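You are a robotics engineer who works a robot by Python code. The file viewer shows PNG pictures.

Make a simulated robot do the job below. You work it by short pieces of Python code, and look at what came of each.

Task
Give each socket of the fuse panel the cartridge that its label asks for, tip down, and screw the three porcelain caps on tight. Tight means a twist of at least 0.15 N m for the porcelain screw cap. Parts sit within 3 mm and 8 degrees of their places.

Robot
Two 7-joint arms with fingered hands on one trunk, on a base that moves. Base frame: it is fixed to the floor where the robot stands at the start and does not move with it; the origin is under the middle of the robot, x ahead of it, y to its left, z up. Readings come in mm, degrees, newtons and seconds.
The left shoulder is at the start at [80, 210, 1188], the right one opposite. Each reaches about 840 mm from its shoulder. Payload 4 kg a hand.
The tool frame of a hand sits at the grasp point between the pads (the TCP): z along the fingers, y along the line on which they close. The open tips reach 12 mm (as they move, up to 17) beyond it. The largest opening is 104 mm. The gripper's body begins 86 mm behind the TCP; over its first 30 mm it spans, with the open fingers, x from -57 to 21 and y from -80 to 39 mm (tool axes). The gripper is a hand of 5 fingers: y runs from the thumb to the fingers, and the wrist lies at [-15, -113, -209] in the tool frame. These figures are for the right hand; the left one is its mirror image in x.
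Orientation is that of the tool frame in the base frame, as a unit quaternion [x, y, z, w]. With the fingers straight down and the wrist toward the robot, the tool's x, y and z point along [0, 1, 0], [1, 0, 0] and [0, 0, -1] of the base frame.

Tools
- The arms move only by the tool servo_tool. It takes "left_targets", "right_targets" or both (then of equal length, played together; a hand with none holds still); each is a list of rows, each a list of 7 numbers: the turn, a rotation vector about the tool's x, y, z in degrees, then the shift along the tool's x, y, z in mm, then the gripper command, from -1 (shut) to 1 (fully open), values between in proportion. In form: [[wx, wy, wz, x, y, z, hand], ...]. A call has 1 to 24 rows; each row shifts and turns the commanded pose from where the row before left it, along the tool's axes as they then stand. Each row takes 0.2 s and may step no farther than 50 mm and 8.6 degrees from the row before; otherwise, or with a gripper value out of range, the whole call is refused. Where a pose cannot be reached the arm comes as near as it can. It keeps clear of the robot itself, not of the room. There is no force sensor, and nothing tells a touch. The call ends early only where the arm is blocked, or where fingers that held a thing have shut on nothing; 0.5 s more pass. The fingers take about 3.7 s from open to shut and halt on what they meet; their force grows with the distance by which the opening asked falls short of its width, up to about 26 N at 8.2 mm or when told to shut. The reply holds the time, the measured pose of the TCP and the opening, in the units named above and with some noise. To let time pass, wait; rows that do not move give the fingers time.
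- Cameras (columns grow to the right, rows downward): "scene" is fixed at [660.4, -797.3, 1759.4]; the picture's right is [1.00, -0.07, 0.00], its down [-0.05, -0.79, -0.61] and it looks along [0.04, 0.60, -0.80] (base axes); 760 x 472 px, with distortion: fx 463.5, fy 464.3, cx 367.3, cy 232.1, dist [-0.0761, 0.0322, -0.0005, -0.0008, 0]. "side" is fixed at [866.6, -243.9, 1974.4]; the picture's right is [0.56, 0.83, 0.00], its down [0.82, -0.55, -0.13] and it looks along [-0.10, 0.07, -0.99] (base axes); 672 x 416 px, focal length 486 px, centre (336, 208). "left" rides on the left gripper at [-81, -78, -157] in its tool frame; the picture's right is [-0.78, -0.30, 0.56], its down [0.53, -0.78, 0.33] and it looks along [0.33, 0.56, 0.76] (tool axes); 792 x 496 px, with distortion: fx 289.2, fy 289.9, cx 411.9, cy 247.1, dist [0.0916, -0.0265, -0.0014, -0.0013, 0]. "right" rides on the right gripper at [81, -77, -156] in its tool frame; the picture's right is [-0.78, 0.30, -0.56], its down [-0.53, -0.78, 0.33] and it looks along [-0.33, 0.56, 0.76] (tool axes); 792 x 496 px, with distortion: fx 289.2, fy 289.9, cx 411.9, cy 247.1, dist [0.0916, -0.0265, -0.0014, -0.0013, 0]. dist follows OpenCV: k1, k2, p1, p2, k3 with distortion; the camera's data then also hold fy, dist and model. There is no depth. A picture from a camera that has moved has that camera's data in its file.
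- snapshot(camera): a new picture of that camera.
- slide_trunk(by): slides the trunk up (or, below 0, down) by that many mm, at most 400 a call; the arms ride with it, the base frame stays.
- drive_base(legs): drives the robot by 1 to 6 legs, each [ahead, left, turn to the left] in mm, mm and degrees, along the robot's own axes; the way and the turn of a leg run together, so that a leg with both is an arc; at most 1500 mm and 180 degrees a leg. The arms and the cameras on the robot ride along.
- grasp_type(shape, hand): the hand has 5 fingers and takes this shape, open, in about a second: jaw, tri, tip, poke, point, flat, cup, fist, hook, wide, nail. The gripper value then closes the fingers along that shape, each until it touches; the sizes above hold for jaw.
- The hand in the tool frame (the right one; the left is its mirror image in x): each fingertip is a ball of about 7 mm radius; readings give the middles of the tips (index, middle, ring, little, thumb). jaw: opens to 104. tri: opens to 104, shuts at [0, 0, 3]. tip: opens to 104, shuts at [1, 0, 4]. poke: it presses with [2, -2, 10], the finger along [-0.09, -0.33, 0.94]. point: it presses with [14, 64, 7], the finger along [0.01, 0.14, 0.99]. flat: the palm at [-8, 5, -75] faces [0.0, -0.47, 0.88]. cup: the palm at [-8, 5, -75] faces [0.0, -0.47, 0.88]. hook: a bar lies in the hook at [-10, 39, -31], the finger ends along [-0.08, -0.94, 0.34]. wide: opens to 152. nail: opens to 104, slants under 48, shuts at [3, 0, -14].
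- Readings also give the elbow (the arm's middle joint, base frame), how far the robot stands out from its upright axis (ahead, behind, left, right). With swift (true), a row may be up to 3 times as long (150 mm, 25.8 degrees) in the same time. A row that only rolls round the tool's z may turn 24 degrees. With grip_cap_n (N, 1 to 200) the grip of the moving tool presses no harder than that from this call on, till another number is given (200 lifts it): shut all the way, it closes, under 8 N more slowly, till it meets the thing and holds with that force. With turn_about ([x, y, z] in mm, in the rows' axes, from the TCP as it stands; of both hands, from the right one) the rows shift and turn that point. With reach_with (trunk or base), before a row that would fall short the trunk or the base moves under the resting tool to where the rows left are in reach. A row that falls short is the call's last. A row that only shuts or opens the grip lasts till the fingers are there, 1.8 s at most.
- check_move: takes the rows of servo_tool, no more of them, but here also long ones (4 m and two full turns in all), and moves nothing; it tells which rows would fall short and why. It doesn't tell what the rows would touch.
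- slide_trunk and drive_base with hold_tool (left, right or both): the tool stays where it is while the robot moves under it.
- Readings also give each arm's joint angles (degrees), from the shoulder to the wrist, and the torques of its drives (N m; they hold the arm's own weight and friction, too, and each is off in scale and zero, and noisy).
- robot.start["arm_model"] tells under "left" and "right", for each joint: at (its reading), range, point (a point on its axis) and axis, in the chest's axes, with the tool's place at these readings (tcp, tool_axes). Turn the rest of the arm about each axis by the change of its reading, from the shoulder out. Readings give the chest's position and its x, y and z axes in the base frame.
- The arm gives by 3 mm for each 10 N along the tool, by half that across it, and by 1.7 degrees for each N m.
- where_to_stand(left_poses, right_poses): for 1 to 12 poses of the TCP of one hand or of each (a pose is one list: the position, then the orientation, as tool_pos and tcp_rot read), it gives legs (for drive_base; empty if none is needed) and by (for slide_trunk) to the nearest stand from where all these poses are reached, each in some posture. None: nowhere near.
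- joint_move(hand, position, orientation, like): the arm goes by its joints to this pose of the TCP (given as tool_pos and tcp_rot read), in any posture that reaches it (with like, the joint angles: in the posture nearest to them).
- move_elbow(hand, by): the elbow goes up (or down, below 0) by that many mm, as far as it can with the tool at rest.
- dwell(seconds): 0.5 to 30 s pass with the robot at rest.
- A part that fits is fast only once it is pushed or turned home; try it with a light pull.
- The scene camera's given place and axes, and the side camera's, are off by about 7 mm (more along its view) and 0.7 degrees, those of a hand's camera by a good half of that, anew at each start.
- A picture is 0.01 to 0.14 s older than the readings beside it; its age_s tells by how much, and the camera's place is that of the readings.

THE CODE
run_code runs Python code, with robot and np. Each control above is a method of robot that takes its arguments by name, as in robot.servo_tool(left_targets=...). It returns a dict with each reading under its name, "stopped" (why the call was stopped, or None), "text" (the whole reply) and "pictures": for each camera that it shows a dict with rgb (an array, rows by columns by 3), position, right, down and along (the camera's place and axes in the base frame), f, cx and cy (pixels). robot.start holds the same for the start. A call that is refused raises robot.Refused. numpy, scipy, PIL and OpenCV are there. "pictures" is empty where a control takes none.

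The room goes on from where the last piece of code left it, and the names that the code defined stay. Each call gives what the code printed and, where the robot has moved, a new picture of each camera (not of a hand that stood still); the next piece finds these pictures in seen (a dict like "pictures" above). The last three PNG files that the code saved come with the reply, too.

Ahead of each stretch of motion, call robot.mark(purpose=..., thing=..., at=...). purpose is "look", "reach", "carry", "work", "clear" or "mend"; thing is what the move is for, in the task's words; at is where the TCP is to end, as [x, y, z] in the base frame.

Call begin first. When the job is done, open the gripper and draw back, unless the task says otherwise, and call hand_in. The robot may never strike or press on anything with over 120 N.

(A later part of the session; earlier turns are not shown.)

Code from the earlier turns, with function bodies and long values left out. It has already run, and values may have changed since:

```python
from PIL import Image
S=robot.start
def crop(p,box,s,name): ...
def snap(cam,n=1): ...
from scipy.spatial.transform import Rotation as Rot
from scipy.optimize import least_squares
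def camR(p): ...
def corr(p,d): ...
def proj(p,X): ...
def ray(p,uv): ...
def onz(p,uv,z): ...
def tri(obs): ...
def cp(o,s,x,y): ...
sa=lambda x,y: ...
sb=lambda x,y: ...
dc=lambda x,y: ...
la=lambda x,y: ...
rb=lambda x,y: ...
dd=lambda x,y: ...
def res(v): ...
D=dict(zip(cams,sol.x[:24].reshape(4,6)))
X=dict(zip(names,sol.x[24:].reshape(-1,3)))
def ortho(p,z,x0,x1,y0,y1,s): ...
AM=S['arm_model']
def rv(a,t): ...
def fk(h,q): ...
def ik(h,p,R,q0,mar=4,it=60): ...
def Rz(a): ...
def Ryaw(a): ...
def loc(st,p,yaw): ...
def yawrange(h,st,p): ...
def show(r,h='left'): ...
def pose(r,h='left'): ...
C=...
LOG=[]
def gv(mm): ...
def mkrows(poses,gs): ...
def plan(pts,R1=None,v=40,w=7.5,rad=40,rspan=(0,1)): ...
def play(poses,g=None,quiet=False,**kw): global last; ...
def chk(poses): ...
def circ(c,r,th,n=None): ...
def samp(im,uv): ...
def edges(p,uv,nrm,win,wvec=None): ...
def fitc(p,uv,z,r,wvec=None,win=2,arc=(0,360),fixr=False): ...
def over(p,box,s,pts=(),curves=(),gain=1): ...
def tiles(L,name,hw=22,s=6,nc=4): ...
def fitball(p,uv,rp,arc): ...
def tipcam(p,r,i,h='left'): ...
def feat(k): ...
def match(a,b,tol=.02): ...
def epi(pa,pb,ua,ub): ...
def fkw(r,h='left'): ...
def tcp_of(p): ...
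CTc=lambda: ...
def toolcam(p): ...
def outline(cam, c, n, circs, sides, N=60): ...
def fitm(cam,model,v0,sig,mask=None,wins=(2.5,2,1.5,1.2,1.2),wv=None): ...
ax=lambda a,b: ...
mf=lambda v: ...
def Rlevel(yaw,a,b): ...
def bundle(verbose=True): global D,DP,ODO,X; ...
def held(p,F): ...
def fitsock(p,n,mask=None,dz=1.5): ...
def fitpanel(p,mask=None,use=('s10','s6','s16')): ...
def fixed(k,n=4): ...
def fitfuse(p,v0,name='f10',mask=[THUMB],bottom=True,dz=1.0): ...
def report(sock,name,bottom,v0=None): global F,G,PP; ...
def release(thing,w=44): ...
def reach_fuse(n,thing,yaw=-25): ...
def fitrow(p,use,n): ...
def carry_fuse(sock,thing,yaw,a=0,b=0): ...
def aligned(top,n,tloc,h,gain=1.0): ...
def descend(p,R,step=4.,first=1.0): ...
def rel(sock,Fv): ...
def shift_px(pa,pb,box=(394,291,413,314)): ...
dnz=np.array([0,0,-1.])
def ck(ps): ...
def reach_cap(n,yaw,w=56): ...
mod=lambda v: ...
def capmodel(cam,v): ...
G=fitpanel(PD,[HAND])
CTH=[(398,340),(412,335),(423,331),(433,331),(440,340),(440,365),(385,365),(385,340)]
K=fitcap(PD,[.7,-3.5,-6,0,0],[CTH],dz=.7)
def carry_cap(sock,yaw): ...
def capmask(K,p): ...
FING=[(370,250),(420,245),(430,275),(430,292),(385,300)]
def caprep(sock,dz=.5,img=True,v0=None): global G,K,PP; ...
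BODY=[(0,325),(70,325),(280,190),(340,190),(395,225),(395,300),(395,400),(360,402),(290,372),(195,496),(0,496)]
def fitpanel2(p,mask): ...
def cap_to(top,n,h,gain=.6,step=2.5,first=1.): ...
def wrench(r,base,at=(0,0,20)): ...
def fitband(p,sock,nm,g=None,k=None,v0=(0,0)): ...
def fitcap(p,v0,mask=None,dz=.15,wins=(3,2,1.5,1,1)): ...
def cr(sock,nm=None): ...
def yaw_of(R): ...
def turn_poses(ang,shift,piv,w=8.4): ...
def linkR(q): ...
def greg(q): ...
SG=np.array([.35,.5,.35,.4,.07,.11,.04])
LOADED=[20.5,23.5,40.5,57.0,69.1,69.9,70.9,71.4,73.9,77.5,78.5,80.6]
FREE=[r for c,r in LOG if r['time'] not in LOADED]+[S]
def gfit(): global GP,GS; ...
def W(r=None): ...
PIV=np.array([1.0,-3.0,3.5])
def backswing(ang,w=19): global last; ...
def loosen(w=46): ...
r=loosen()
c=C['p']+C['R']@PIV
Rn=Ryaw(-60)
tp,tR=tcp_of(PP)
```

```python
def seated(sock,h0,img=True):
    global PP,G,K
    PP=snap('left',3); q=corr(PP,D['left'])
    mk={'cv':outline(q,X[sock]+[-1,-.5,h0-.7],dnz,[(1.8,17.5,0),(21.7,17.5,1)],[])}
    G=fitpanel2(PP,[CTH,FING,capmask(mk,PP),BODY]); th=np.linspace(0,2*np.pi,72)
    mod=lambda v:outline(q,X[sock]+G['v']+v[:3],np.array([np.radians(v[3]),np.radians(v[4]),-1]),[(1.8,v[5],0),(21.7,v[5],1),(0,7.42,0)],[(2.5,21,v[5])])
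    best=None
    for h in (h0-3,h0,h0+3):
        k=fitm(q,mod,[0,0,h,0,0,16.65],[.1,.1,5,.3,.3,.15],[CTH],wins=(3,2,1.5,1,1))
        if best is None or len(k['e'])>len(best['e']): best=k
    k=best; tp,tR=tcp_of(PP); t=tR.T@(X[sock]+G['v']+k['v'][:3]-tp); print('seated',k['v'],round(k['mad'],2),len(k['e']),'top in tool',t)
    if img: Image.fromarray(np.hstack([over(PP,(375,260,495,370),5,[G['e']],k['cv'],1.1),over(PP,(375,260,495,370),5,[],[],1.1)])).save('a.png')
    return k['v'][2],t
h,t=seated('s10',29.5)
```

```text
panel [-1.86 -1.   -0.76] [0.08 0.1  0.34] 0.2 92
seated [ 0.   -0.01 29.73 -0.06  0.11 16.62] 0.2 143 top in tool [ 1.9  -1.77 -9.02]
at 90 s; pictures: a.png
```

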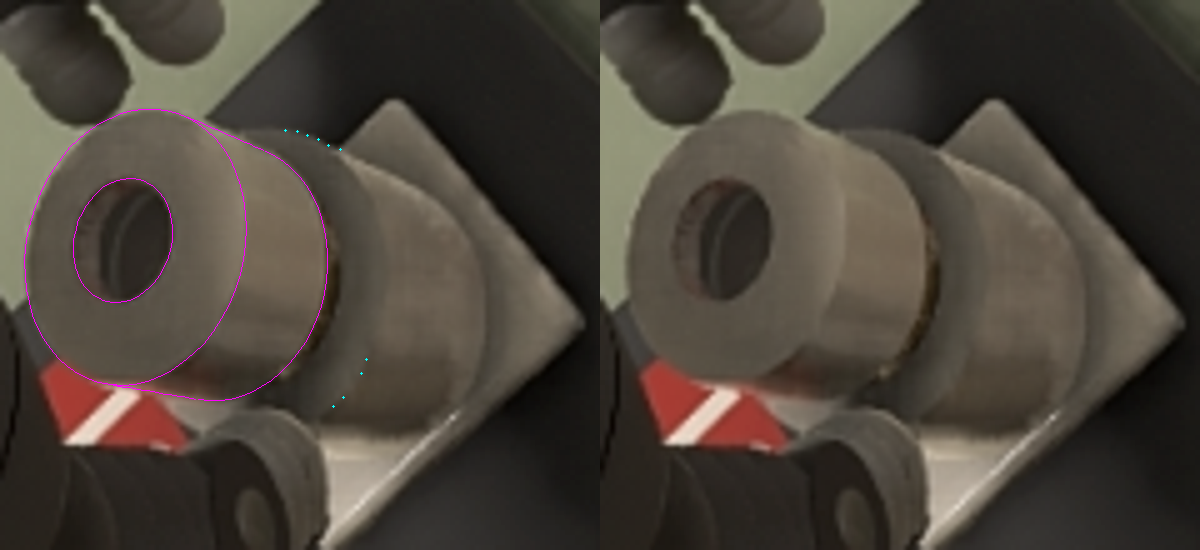

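```python
def regrip(t,zin=-6.5,cap=18):
    tgt=C['p']+C['R']@(t-[PIV[0],PIV[1],zin])
    r=play([(tgt,C['R'])]*2,[gv(40),-1],grip_cap_n=cap,quiet=True); print('open',r['left_opening'],np.array(r['left_fingertips'])[[0,1,4]].tolist()); return r
def turn(ang,xy=(0,0),dz=0,**kw):
    r=play(turn_poses(-ang,[*xy,dz-ang/360*3.7],PIV),quiet=True,**kw); p,R=pose(r)
    print('yaw',round(yaw_of(C['R'])),'lag',round(yaw_of(R)-yaw_of(C['R']),2),'open',r['left_opening'],np.array(r['left_fingertips'])[[0,1,4]].tolist(),'q',r['left_joint angles']); return W()
robot.mark(purpose='work',thing='porcelain screw cap',at=[863,100,941])
regrip(t); W()
f=turn(105,(.6,.2))
if f[3]>-.17 and np.linalg.norm(f[:3])<8: f=turn(100,(1.2,.2),-.8)
h,t=seated('s10',27.7)
```

```text
open 23.6 [[-8.3, 15.3, 4.3], [9.6, 15.9, 4.4], [-0.2, -24.9, 3.3]]
force by the hand [0.34 0.44 0.55] twist -0.05 sd [0.54 0.5  0.95 0.06]
yaw 40 lag 0.1 open 22.7 [[-9.0, 14.8, 4.4], [9.6, 15.9, 4.4], [1.9, -24.9, 3.2]] q [12.0, 26.3, 59.7, 103.9, -27.2, -78.6, 3.3]
force by the hand [ 0.57 -0.73  3.06] twist 0.14 sd [0.81 0.57 1.25 0.06]
yaw -60 lag -0.09 open 22.7 [[-7.8, 15.7, 3.7], [9.6, 15.9, 4.4], [-1.1, -25.2, 2.8]] q [60.5, 38.5, 29.0, 75.5, 21.1, -115.5, -90.9]
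force by the hand [ 0.59  0.63 -2.49] twist -0.02 sd [0.54 0.56 1.01 0.06]
panel [ 0.56  0.24 -0.48] [0.79 0.29 1.66] 0.1 23
seated [-0.01 -0.07 27.69 -0.17 -0.12 16.59] 0.1 149 top in tool [ 0.68 -2.88 -6.92]
at 98 s; pictures: scene, left, side, a.png
```

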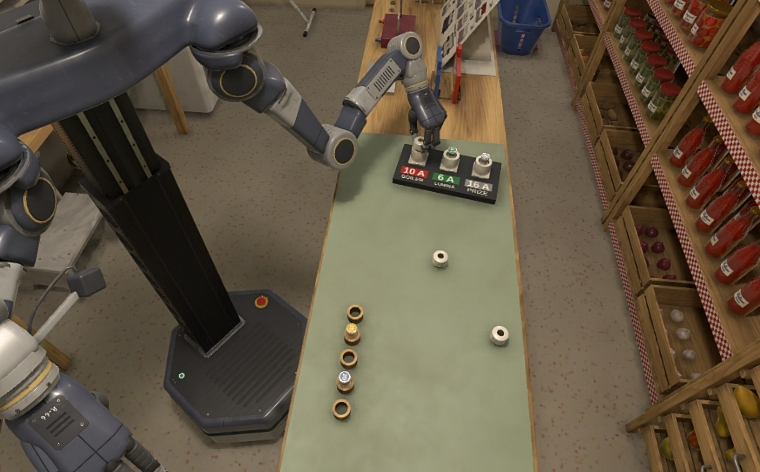

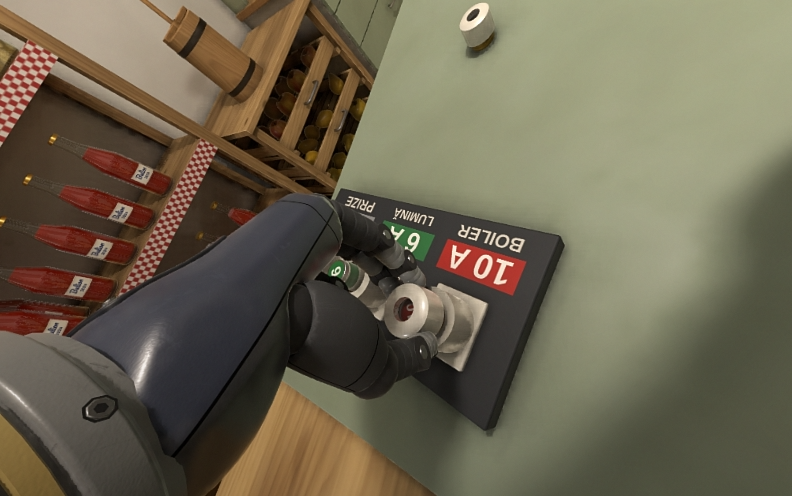

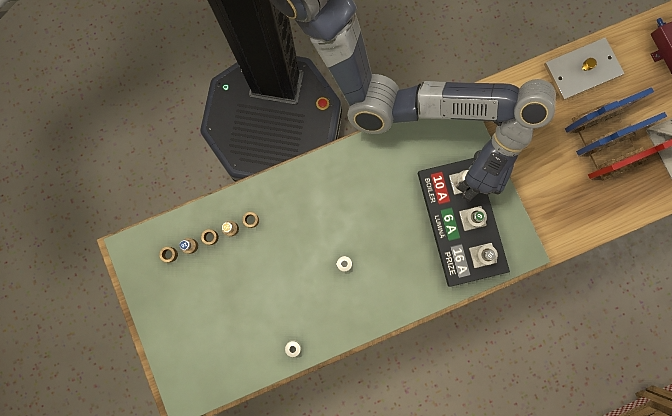

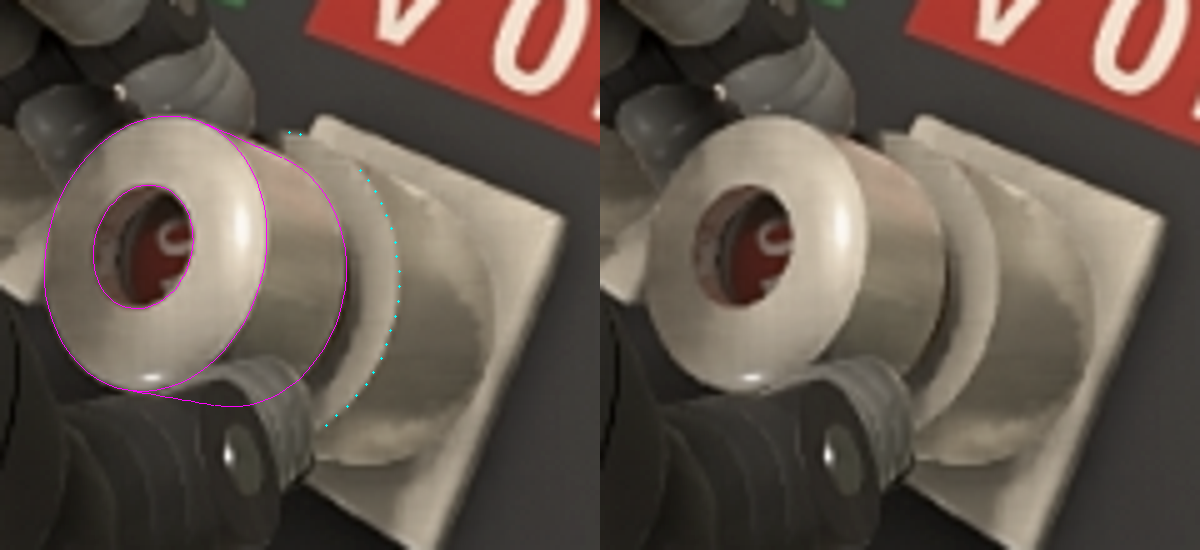

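```python
loosen(); backswing(205); gfit()
h,t=seated('s10',27.7); assert abs(h-27.7)<1 and np.linalg.norm(t-[1,-3,-6.5])<6
regrip(t)
f=turn(105,(.4,.4),-1)
if f[3]>-.15 and np.linalg.norm(f[:3])<8: f=turn(100,(1.3,0),.8)
h,t=seated('s10',25.7)
```

```text
t 102.5 stopped None pos [861.5, 105.8, 937.2] open 46.0 eul [  0.46  -0.11 145.13]
  q [26.5, 56.4, 57.4, 59.1, -80.0, -110.3, 107.4] tau [0.82, 10.45, -4.79, 3.1, -0.52, -0.56, 0.01] elbow [692.8, -124.6, 1103.2] chest [263.6, -138.5, 1278.1]
  tips [[-9.6, 29.6, 3.7], [8.9, 29.8, 4.2], [25.3, -6.3, -55.2], [36.5, -8.4, -62.4], [-1.7, -30.8, 3.0]]
  err [ 1.11  1.14 -3.45] [-0.31  0.35  0.13]
35 rms [0.29 0.42 0.28 0.32 0.06 0.08 0.05] [1.   0.97 1.02 1.02 0.99 1.01 1.  ]
panel [ 0.03 -1.94 -0.84] [0.07 0.11 0.33] 0.11 86
seated [ 0.01 -0.04 27.76 -0.1   0.1  16.63] 0.19 140 top in tool [ 2.76 -1.79 -8.92]
open 24.0 [[-9.0, 14.4, 3.9], [9.9, 15.8, 3.9], [-0.2, -24.8, 2.3]]
yaw 40 lag -0.05 open 23.3 [[-9.0, 14.4, 3.9], [9.4, 17.4, 3.8], [0.6, -24.5, 2.9]] q [11.1, 26.6, 60.8, 103.8, -27.4, -78.4, 2.9]
force by the hand [-4.57 -2.15  1.24] twist 0.03 sd [0.81 0.57 1.26 0.06]
yaw -60 lag -0.56 open 22.8 [[-8.1, 15.6, 4.2], [9.1, 15.9, 4.8], [-0.9, -24.2, 3.2]] q [60.5, 38.5, 29.1, 75.3, 21.1, -115.7, -91.2]
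force by the hand [1.24 2.25 0.62] twist 0.04 sd [0.54 0.56 1.01 0.06]
panel [-0.34 -0.07 -0.27] [0.81 0.32 1.67] 0.1 22
seated [ 0.   -0.02 25.72 -0.13 -0.17 16.62] 0.19 152 top in tool [ 1.49 -2.65 -5.78]
at 111 s; pictures: scene, side, a.png
```

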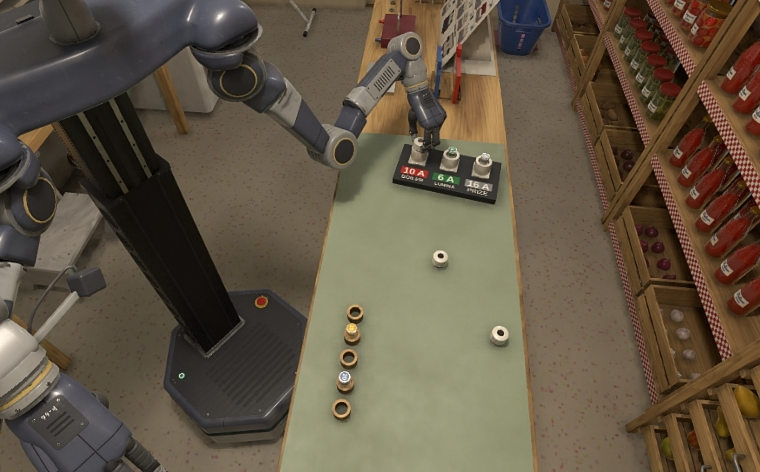

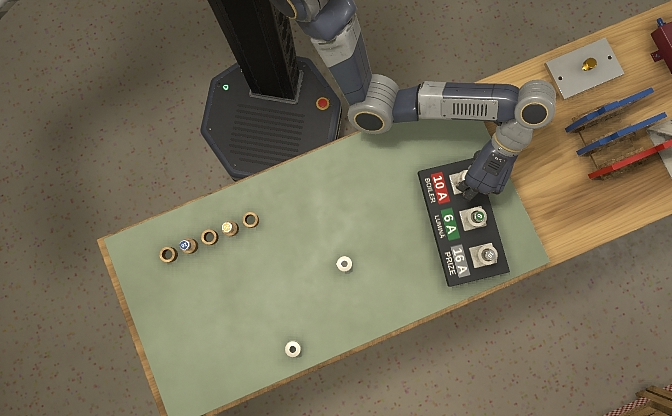

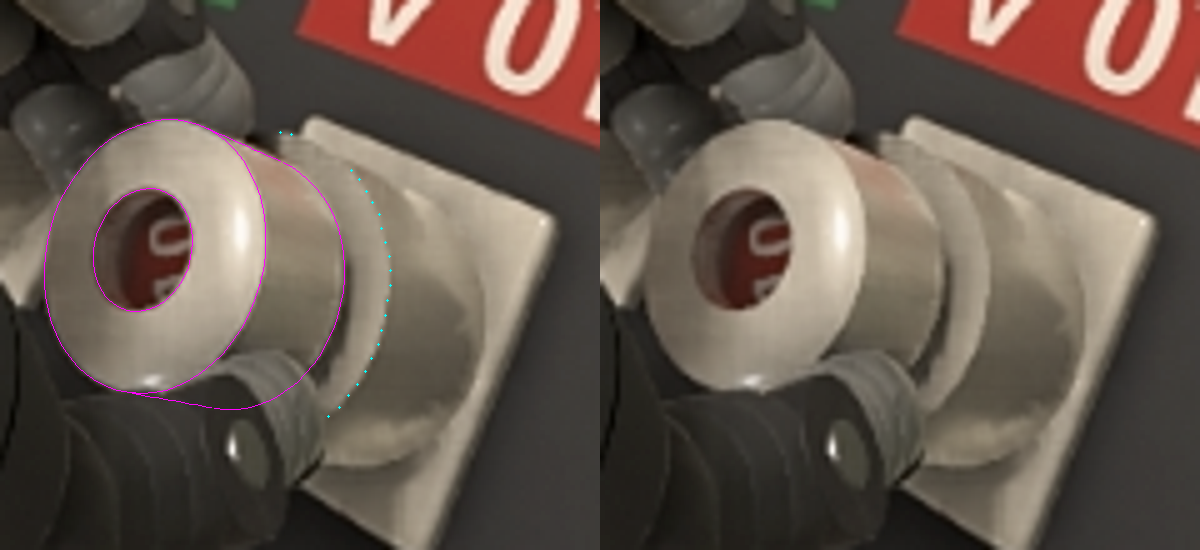

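```python
print(C['p']+C['R']@PIV)
loosen(); backswing(205)
h,t=seated('s10',25.7); assert abs(h-25.7)<1 and np.linalg.norm(t-[1,-3,-6.5])<6
t0=np.array([1,-3,-6.5]); regrip(t0+(t-t0)*.6); print(C['p']+C['R']@PIV); W()
hh=h
for a,xy,dz in [(75,(.4,.3),-.7),(65,(.6,.2),0),(65,(.5,-.3),.3)]:
    f=turn(a,xy,dz); hh-=a/100; h,t=seated('s10',hh)
    if f[3]<-.13 or np.linalg.norm(f[:3])>8: break
```

```text
[861.98 101.77 937.26]
t 115.2 stopped None pos [858.9, 104.3, 938.4] open 45.5 eul [  0.1   -0.31 144.77]
  q [26.3, 55.8, 56.3, 60.0, -79.2, -110.7, 107.1] tau [0.74, 10.6, -4.22, 2.86, -0.55, -0.61, 0.04] elbow [691.7, -127.2, 1101.2] chest [263.9, -136.0, 1278.8]
  tips [[-9.0, 30.1, 3.8], [9.7, 30.5, 4.0], [25.1, -6.7, -56.0], [35.4, -8.7, -62.1], [0.6, -31.2, 3.5]]
  err [-1.19 -0.01 -2.36] [ 0.1   0.31 -0.23]
panel [-0.93  0.39 -0.54] [0.09 0.11 0.43] 0.2 81
seated [ 0.    0.   25.48  0.08  0.18 16.65] 0.2 142 top in tool [ 1.65 -1.66 -4.74]
open 25.2 [[-9.7, 15.4, 3.8], [9.4, 17.1, 2.5], [0.5, -25.2, 3.3]]
[861.09 101.91 936.21]
force by the hand [-0.63 -0.45 -0.25] twist -0.0 sd [0.53 0.51 0.95 0.06]
yaw 70 lag -0.51 open 24.4 [[-9.1, 14.8, 4.3], [9.6, 17.2, 4.6], [0.5, -25.2, 3.3]] q [7.7, 33.1, 59.7, 96.0, -52.7, -81.4, 35.9]
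force by the hand [-1.74 -0.07 -2.35] twist 0.02 sd [0.6  0.65 1.14 0.06]
panel [-2.29 -0.02 -0.76] [0.06 0.04 0.13] 0.1 203
seated [ 0.21  0.12 25.23  0.33  0.01 16.63] 0.21 141 top in tool [ 2.56 -2.69 -7.02]
yaw 5 lag -0.06 open 24.3 [[-9.1, 14.8, 4.3], [8.9, 16.2, 2.8], [0.5, -25.2, 3.3]] q [25.9, 26.5, 58.0, 101.8, 0.0, -86.2, -38.4]
force by the hand [ 2.55  5.08 -1.34] twist -0.13 sd [0.88 0.42 1.26 0.06]
panel [-0.62  0.35 -1.02] [0.2  0.08 0.21] 0.1 220
seated [ 0.05 -0.03 24.79  0.08 -0.2  16.61] 0.1 151 top in tool [ 2.22 -2.76 -6.77]
at 122 s; pictures: scene, left, side, a.png
```

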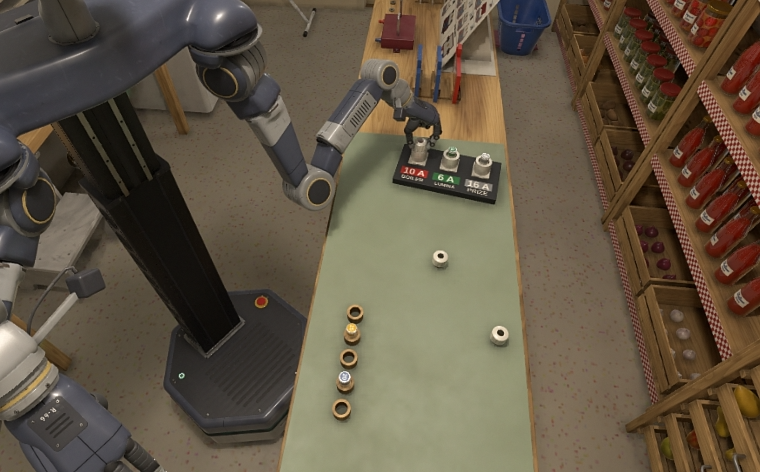

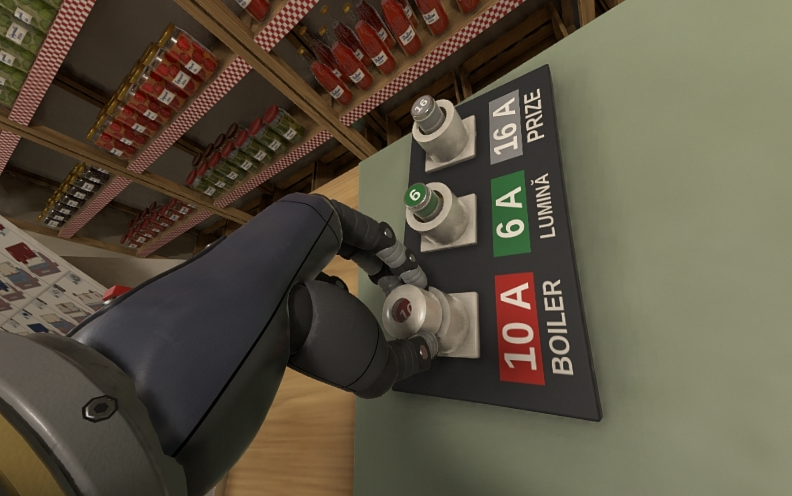

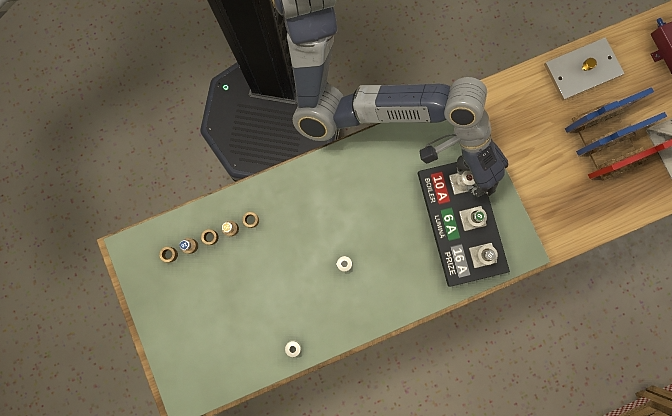

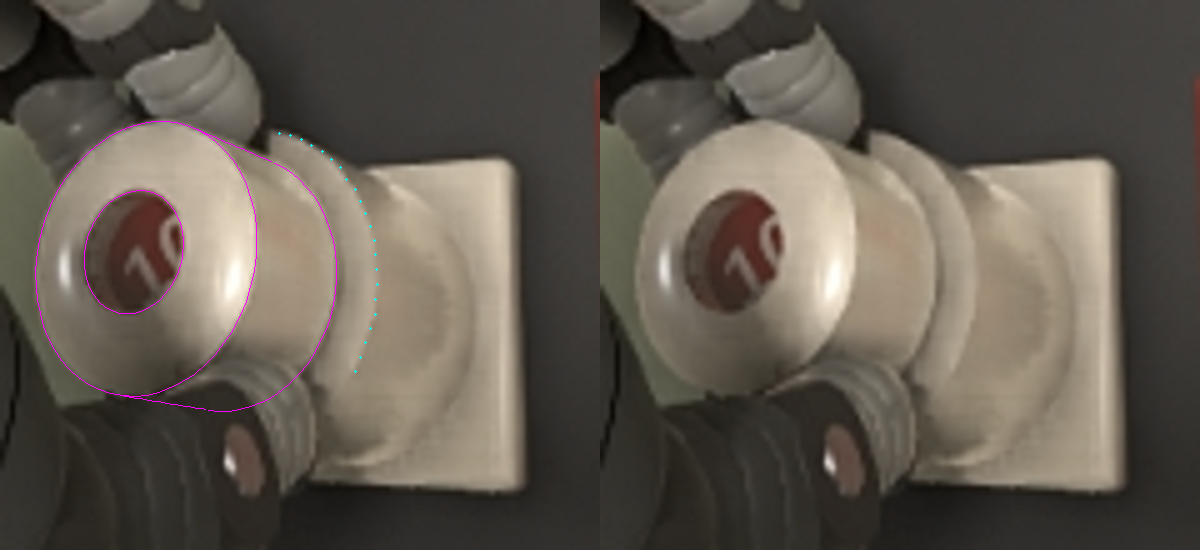

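```python
Pa=PP
f=turn(20,(0,0),.1); show(last); h,t=seated('s10',24.6)
Image.fromarray(np.hstack([over(Pa,(360,230,480,390),5,[],[],1.1),over(PP,(360,230,480,390),5,[],[],1.1)])).save('a.png')
```

```text
yaw -15 lag -0.28 open 23.6 [[-9.1, 14.8, 4.3], [9.1, 16.9, 4.3], [0.5, -25.2, 3.3]] q [36.2, 30.4, 53.9, 95.9, 8.1, -96.0, -59.2]
force by the hand [ 4.77  5.11 -1.9 ] twist -0.03 sd [0.8  0.43 1.2  0.06]
t 123.1 stopped None pos [863.2, 100.7, 936.6] open 23.6 eul [ -0.25   0.05 -15.28]
  q [36.2, 30.4, 53.9, 95.9, 8.1, -96.0, -59.2] tau [1.92, 8.53, -2.71, 4.3, 0.24, 1.88, -0.2] elbow [601.2, -76.5, 1013.9] chest [262.7, -137.2, 1277.8]
  tips [[-9.1, 14.8, 4.3], [9.1, 16.9, 4.3], [25.1, -4.0, -65.6], [36.6, -5.5, -69.9], [0.5, -25.2, 3.3]]
panel [-0.09  1.2  -1.03] [0.23 0.07 0.23] 0.1 194
seated [-0.04  0.06 24.58 -0.03 -0.24 16.62] 0.1 155 top in tool [ 2.39 -2.65 -6.47]
at 123 s; pictures: scene, left, side, a.png
```

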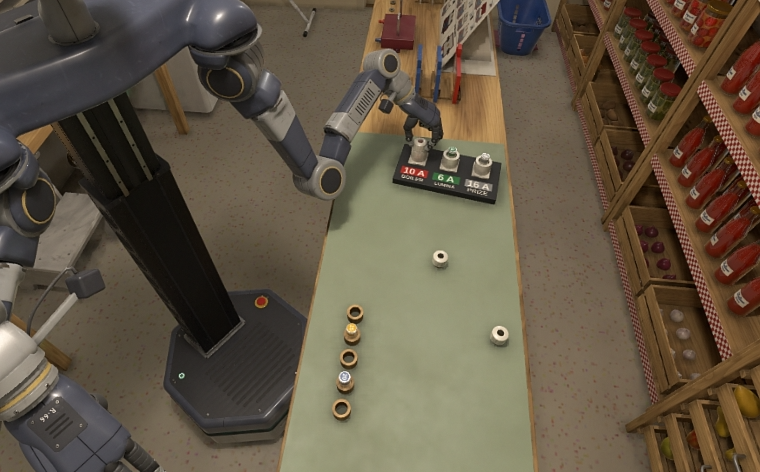

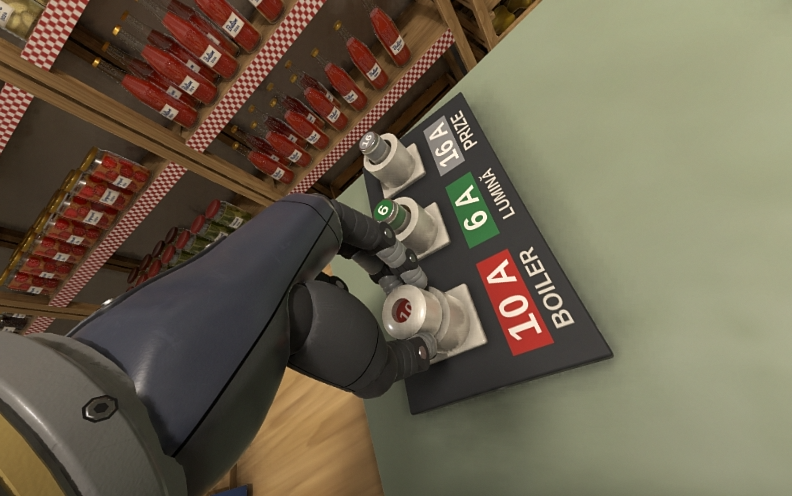

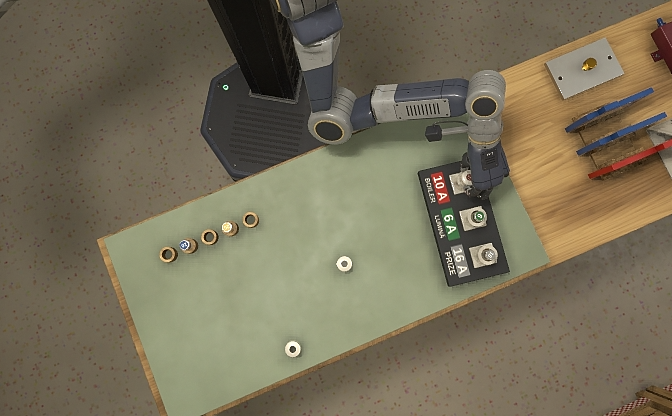

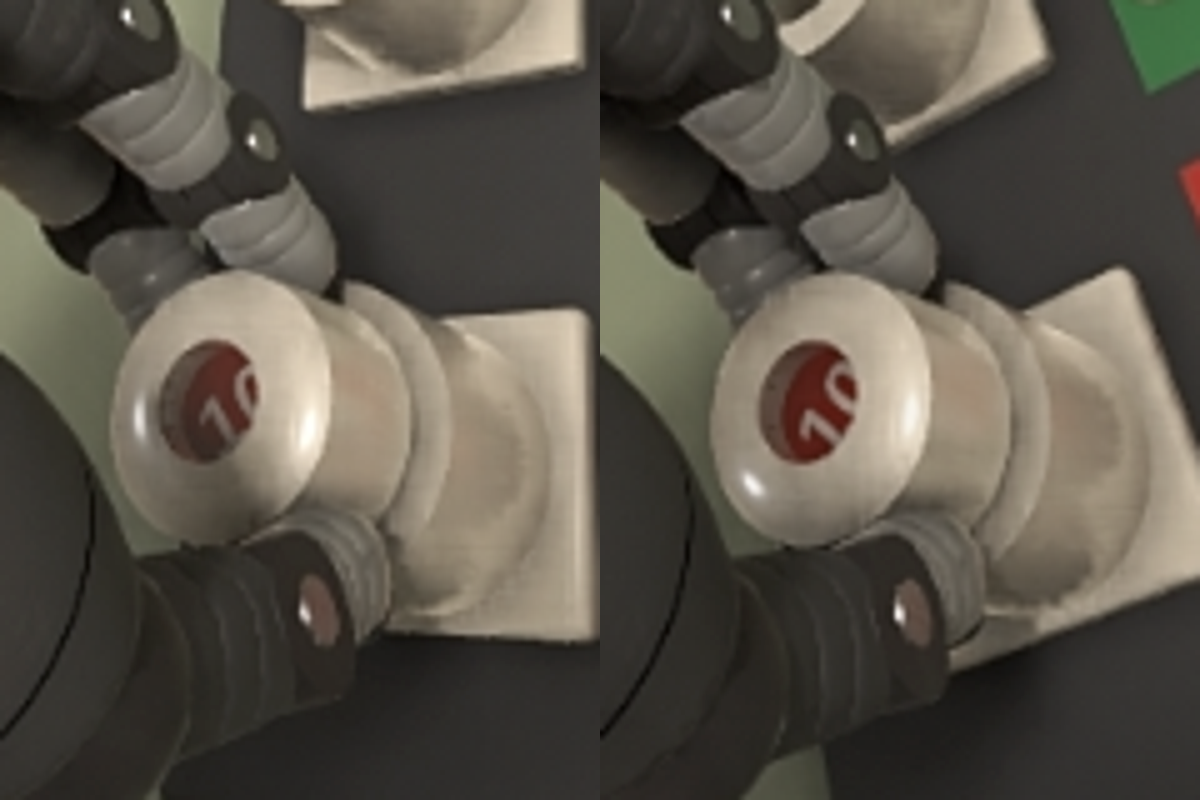

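```python
PIV=np.array([2.3,-2.7,3.5]); print(C['p']+C['R']@PIV)
f=turn(45,(-.9,-1.5),0); h,t=seated('s10',24.2)
```

```text
[862.72 103.59 933.96]
yaw -60 lag -0.57 open 24.0 [[-10.0, 15.8, 3.4], [8.0, 16.8, 4.1], [0.5, -24.3, 2.9]] q [60.9, 37.6, 28.5, 75.8, 21.9, -115.2, -91.4]
force by the hand [-0.95  1.71 -3.05] twist -0.03 sd [0.54 0.56 1.01 0.06]
panel [0.52 0.94 0.19] [0.93 0.35 1.81] 0.1 20
seated [-0.   -0.05 23.46 -0.14 -0.15 16.58] 0.2 151 top in tool [ 2.86 -2.3  -7.16]
at 125 s; pictures: scene, left, side, a.png
```

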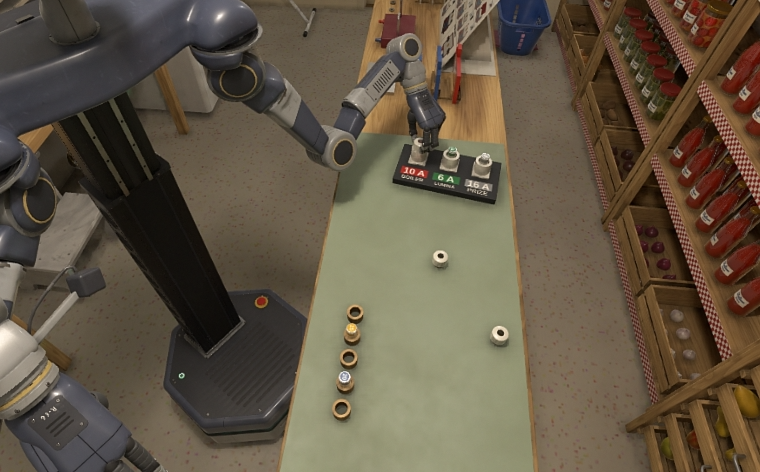

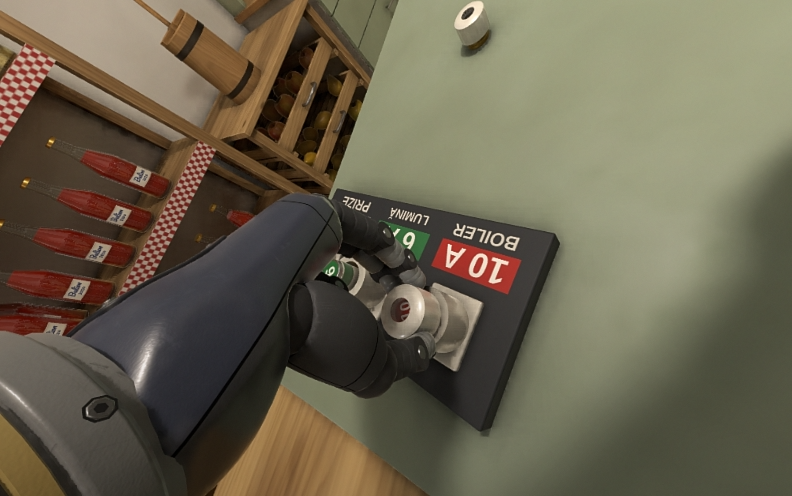

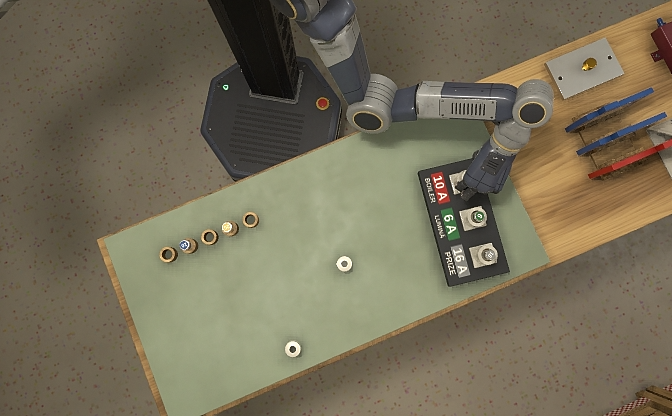

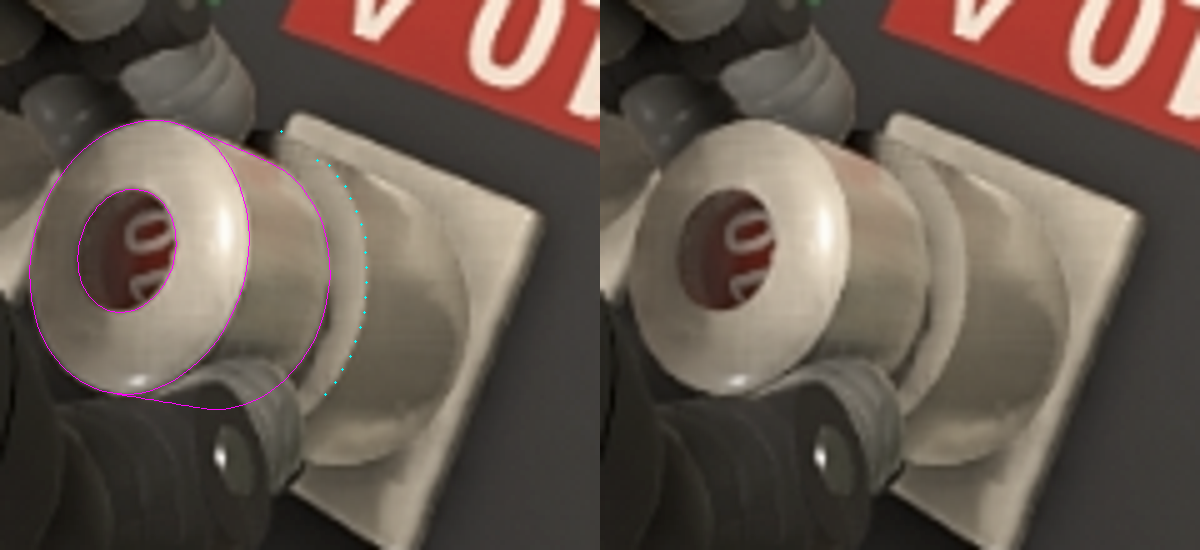

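```python
loosen(); backswing(205,w=17); PIV=np.array([1.3,-3,3.5])
h,t=seated('s10',23.7); assert abs(h-23.7)<1 and np.linalg.norm(t-[1,-3,-6.5])<6
t0=np.array([1.3,-3,-6.5]); regrip(t0+(t-t0)*.8); print(C['p']+C['R']@PIV); W()
h,t=seated('s10',23.7); PIV[:2]=t[:2]; hh=h; tot=815
for a,xy,dz in [(75,(.4,.2),-.3),(45,(.2,-.1),0),(45,(.2,-.1),0),(40,(.3,0),.3)]:
    f=turn(a,xy,dz); hh-=a/100; h,t=seated('s10',hh); tot+=a; print('total',tot)
    if f[3]<-.13 or np.linalg.norm(f[:3])>8: break
```

```text
t 130.3 stopped None pos [861.2, 109.0, 933.9] open 46.5 eul [  0.21   0.15 145.03]
  q [26.8, 56.2, 57.3, 59.0, -79.5, -109.7, 107.4] tau [0.38, 10.56, -3.64, 3.08, -0.58, -0.44, -0.02] elbow [693.3, -124.1, 1101.3] chest [263.2, -136.1, 1276.8]
  tips [[-8.9, 29.5, 4.3], [8.3, 31.5, 3.9], [25.4, -7.6, -55.2], [35.7, -8.3, -61.5], [0.1, -30.9, 3.7]]
  err [ 0.27  3.48 -3.1 ] [-0.26 -0.    0.03]
panel [-1.9  -0.94 -1.39] [0.09 0.13 0.41] 0.12 80
seated [-0.    0.01 23.4  -0.05  0.2  16.68] 0.19 127 top in tool [ 5.22 -2.25 -8.01]
open 22.7 [[-10.1, 15.6, 4.1], [10.2, 15.9, 3.2], [-0.3, -24.1, 2.8]]
[860.35 100.51 934.71]
force by the hand [ 0.2  -0.66  1.6 ] twist -0.04 sd [0.53 0.5  0.95 0.06]
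panel [-1.01 -0.72 -0.43] [0.08 0.12 0.37] 0.11 82
seated [-0.01  0.02 23.33  0.03  0.15 16.61] 0.19 139 top in tool [ 1.16 -2.75 -7.01]
yaw 70 lag -0.15 open 22.8 [[-8.9, 16.1, 4.2], [8.1, 16.2, 4.2], [-0.3, -24.1, 2.8]] q [7.2, 33.1, 60.2, 96.0, -53.1, -81.3, 36.3]
force by the hand [-1.65 -5.11 -0.03] twist -0.06 sd [0.59 0.66 1.14 0.06]
panel [-0.76 -0.21 -0.21] [0.06 0.05 0.14] 0.1 198
seated [ 0.08  0.04 23.14  0.16 -0.03 16.65] 0.14 134 top in tool [ 1.37 -2.54 -7.17]
total 890
yaw 25 lag 0.16 open 23.0 [[-8.2, 16.5, 4.0], [9.9, 15.2, 4.5], [-4.7, -23.9, 2.7]] q [16.4, 24.0, 59.5, 104.4, -13.7, -79.2, -13.8]
force by the hand [-0.83 -6.28  1.6 ] twist -0.24 sd [0.88 0.5  1.27 0.06]
panel [-1.48  0.42  0.16] [0.13 0.07 0.17] 0.1 220
seated [ 0.04 -0.01 22.8   0.02  0.09 16.57] 0.18 140 top in tool [-0.03 -2.74 -7.03]
total 935
at 137 s; pictures: scene, left, side, a.png
```

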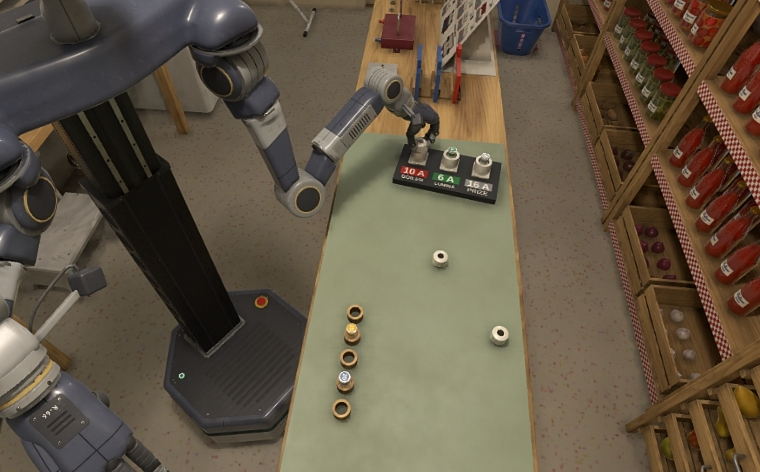

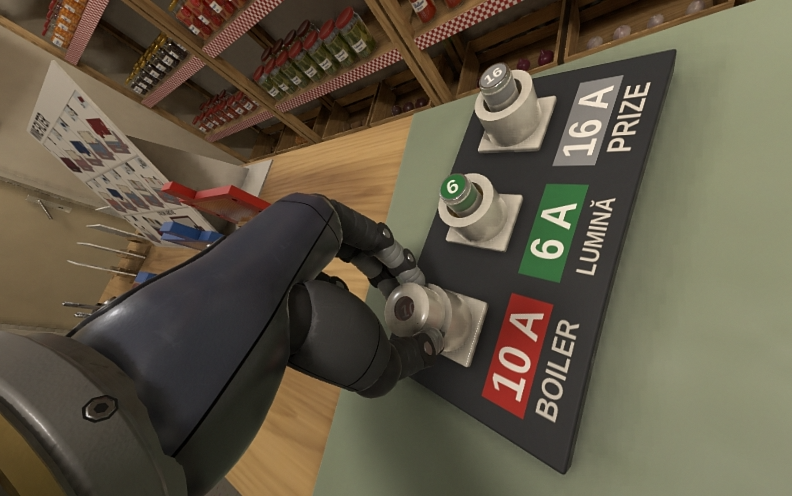

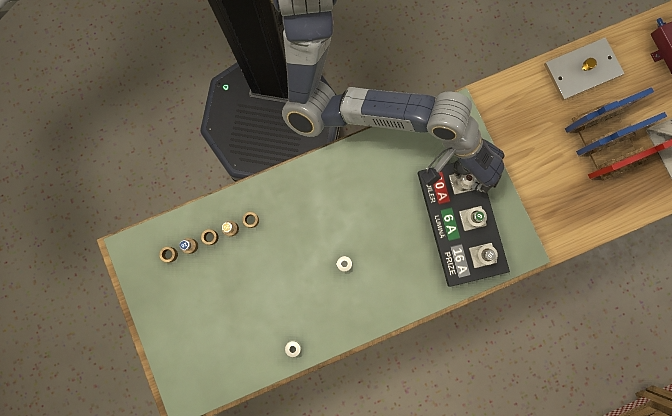

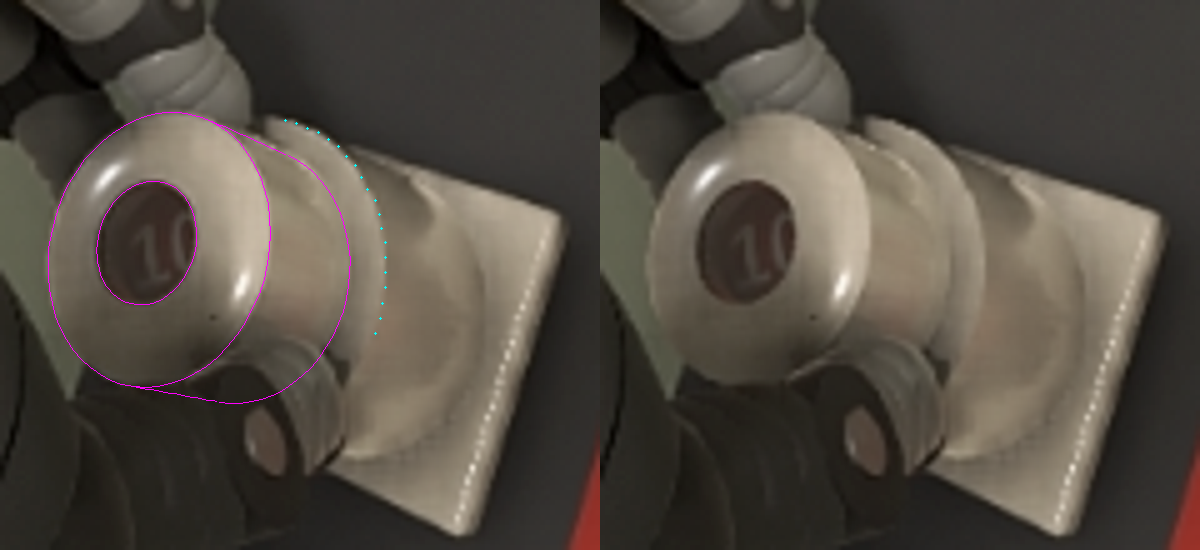

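```python
Pa=PP
f=turn(15,(.3,1.3),0); show(last); h,t=seated('s10',22.8)
Image.fromarray(np.hstack([over(Pa,(370,255,470,375),6,[],[],1.1),over(PP,(370,255,470,375),6,[],[],1.1)])).save('a.png')
```

```text
yaw 10 lag 0.71 open 22.9 [[-8.1, 17.4, 4.2], [10.1, 13.4, 3.9], [-5.3, -23.8, 2.8]] q [23.6, 24.7, 57.9, 103.1, -2.6, -83.4, -31.4]
force by the hand [-1.42 -5.73  1.31] twist -0.5 sd [0.89 0.43 1.26 0.06]
t 137.9 stopped None pos [865.1, 104.2, 935.6] open 22.9 eul [-0.02 -0.16 10.71]
  q [23.6, 24.7, 57.9, 103.1, -2.6, -83.4, -31.4] tau [-1.6, 6.46, -4.13, 4.07, 1.54, -0.43, -0.14] elbow [566.3, -97.0, 999.2] chest [263.7, -134.4, 1275.9]
  tips [[-8.1, 17.4, 4.2], [10.1, 13.4, 3.9], [24.2, -3.5, -66.2], [37.2, -6.5, -71.0], [-5.3, -23.8, 2.8]]
panel [-1.18  0.29 -0.3 ] [0.17 0.08 0.19] 0.1 222
seated [ 0.07 -0.03 23.25  0.09 -0.04 16.53] 0.18 155 top in tool [-1.69 -2.95 -7.44]
at 138 s; pictures: scene, left, side, a.png
```

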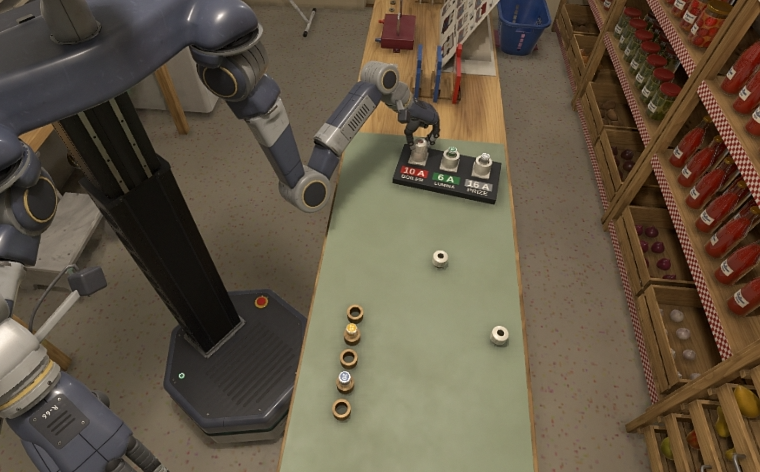

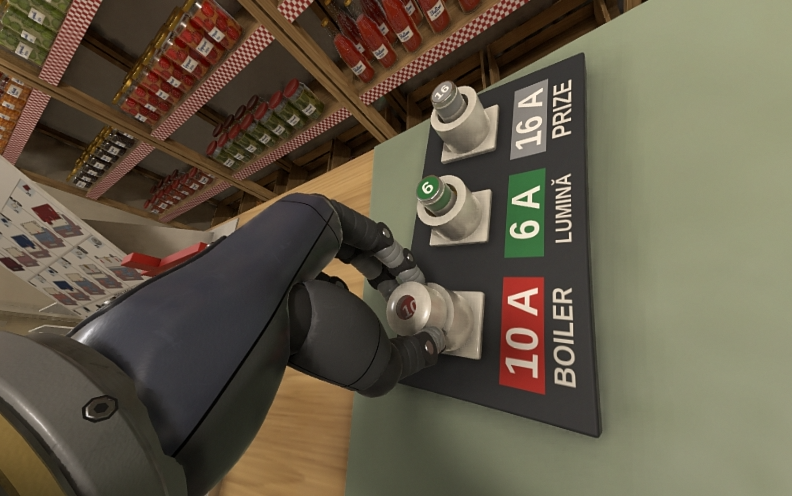

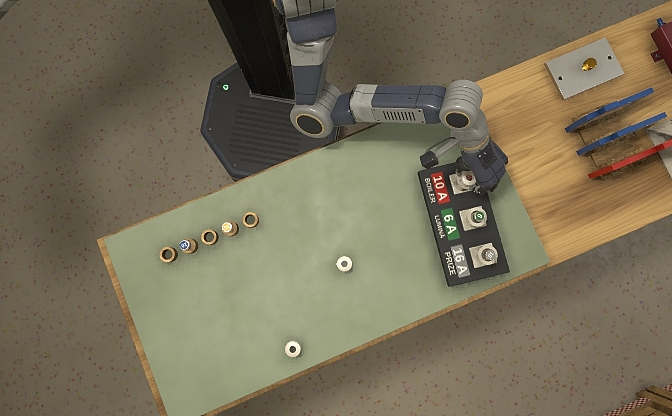

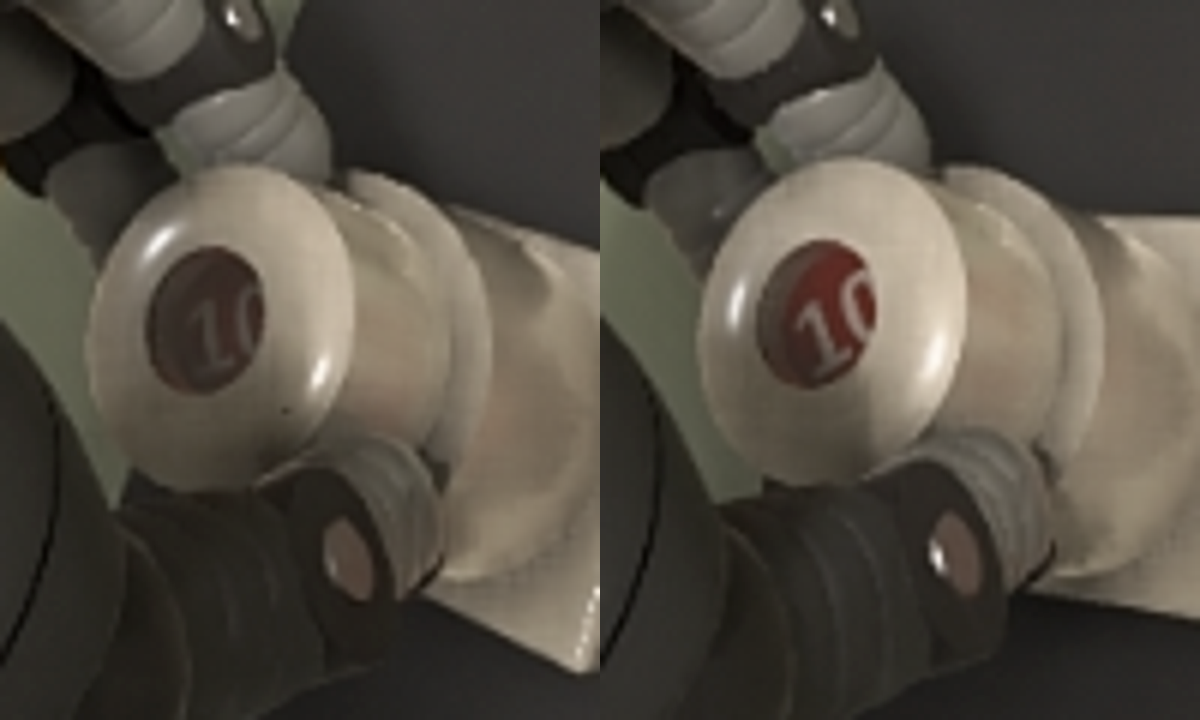

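```python
LOADED+= [r['time'] for c_,r in LOG if r['time']>80 and r['left_opening']<30]
for z in (1278,1230,1180):
    st=(263,-137.5,-43.75,z); print(z,{n:yawrange('left',st,X[n]+[0,0,d]) for n,d in [('s6',18),('s16',18),('cC',-7),('cB',-7)]})
st=(263,-137.5,-43.75,1278)
for s,ys in [('s6',range(140,-101,-20)),('s16',range(100,-81,-20))]:
    qq=np.array([10,55,60,55,-80,-90,70.])
    for y in ys:
        qq,ok=ik('left',*loc(st,X[s]+[0,0,18],y),qq); print(s,y,ok,qq.round())
for s,ys in [('s6',[0,100,120,130,140,150]),('s6',[0,-70,-85,-100,-115]),('s16',[0,70,85,95,105,115]),('s16',[0,-50,-65,-75,-85])]:
    print(s,ys,ck([(C['p']+[0,0,50],C['R']),(X[s]+[0,0,70],Ryaw(0))]+[(X[s]+[0,0,18],Ryaw(y)) for y in ys]))
```

```text
1278 {'s6': [-110, 150], 's16': [-70, 100], 'cC': [-80, 20], 'cB': [-200, 150]}
1230 {'s6': [-120, 160], 's16': [-70, 110], 'cC': [-90, 30], 'cB': [-210, 150]}
1180 {'s6': [-120, 160], 's16': [-80, 110], 'cC': [-90, 30], 'cB': [-210, 150]}
s6 140 True [  33.   69.   62.   29.  -87. -105.  122.]
s6 120 True [ 24.  63.  60.  46. -87. -97.  99.]
s6 100 True [ 17.  57.  60.  60. -83. -87.  77.]
s6 80 True [ 11.  52.  62.  72. -75. -77.  55.]
s6 60 True [  9.  47.  64.  81. -61. -70.  31.]
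s6 40 True [  9.  44.  66.  87. -44. -68.   4.]
s6 20 True [ 15.  42.  65.  89. -26. -71. -21.]
s6 0 True [ 23.  42.  61.  87. -12. -80. -44.]
s6 -20 True [ 33.  44.  57.  81.  -3. -89. -64.]
s6 -40 True [ 42.  47.  51.  71.   1. -98. -80.]
s6 -60 True [  49.   52.   45.   59.    3. -105.  -95.]
s6 -80 True [  56.   57.   37.   45.    4. -110. -109.]
s6 -100 True [  65.   63.   10.   28.   22. -111. -119.]
s16 100 True [ 31.  69.  54.  24. -86. -88.  96.]
s16 80 True [ 22.  62.  55.  45. -81. -77.  70.]
s16 60 True [ 18.  57.  57.  58. -70. -67.  44.]
s16 40 True [ 17.  54.  60.  67. -54. -62.  15.]
s16 20 True [ 20.  52.  61.  70. -36. -63. -14.]
s16 0 True [ 26.  52.  59.  69. -21. -69. -39.]
s16 -20 True [ 34.  54.  56.  62. -12. -78. -60.]
s16 -40 True [ 42.  58.  52.  51.  -7. -85. -77.]
s16 -60 True [ 51.  65.  47.  34.  -5. -90. -92.]
s16 -80 False [  59.   71.   38.   15.   -0.  -92. -105.]
s6 [0, 100, 120, 130, 140, 150] every row is in reach

s6 [0, -70, -85, -100, -115] every row is in reach

s16 [0, 70, 85, 95, 105, 115] every row is in reach

s16 [0, -50, -65, -75, -85] left hand would fall short: row 7 (row 7: joint 4 at its end (1 is at the shoulder); short by 2.0 mm and 5.0 degrees; the last pose is in reach with the trunk moved by -100.0 mm; with reach_with the robot looks for a place from which the rows are in reach)
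at 138 s; pictures: scene, side
```

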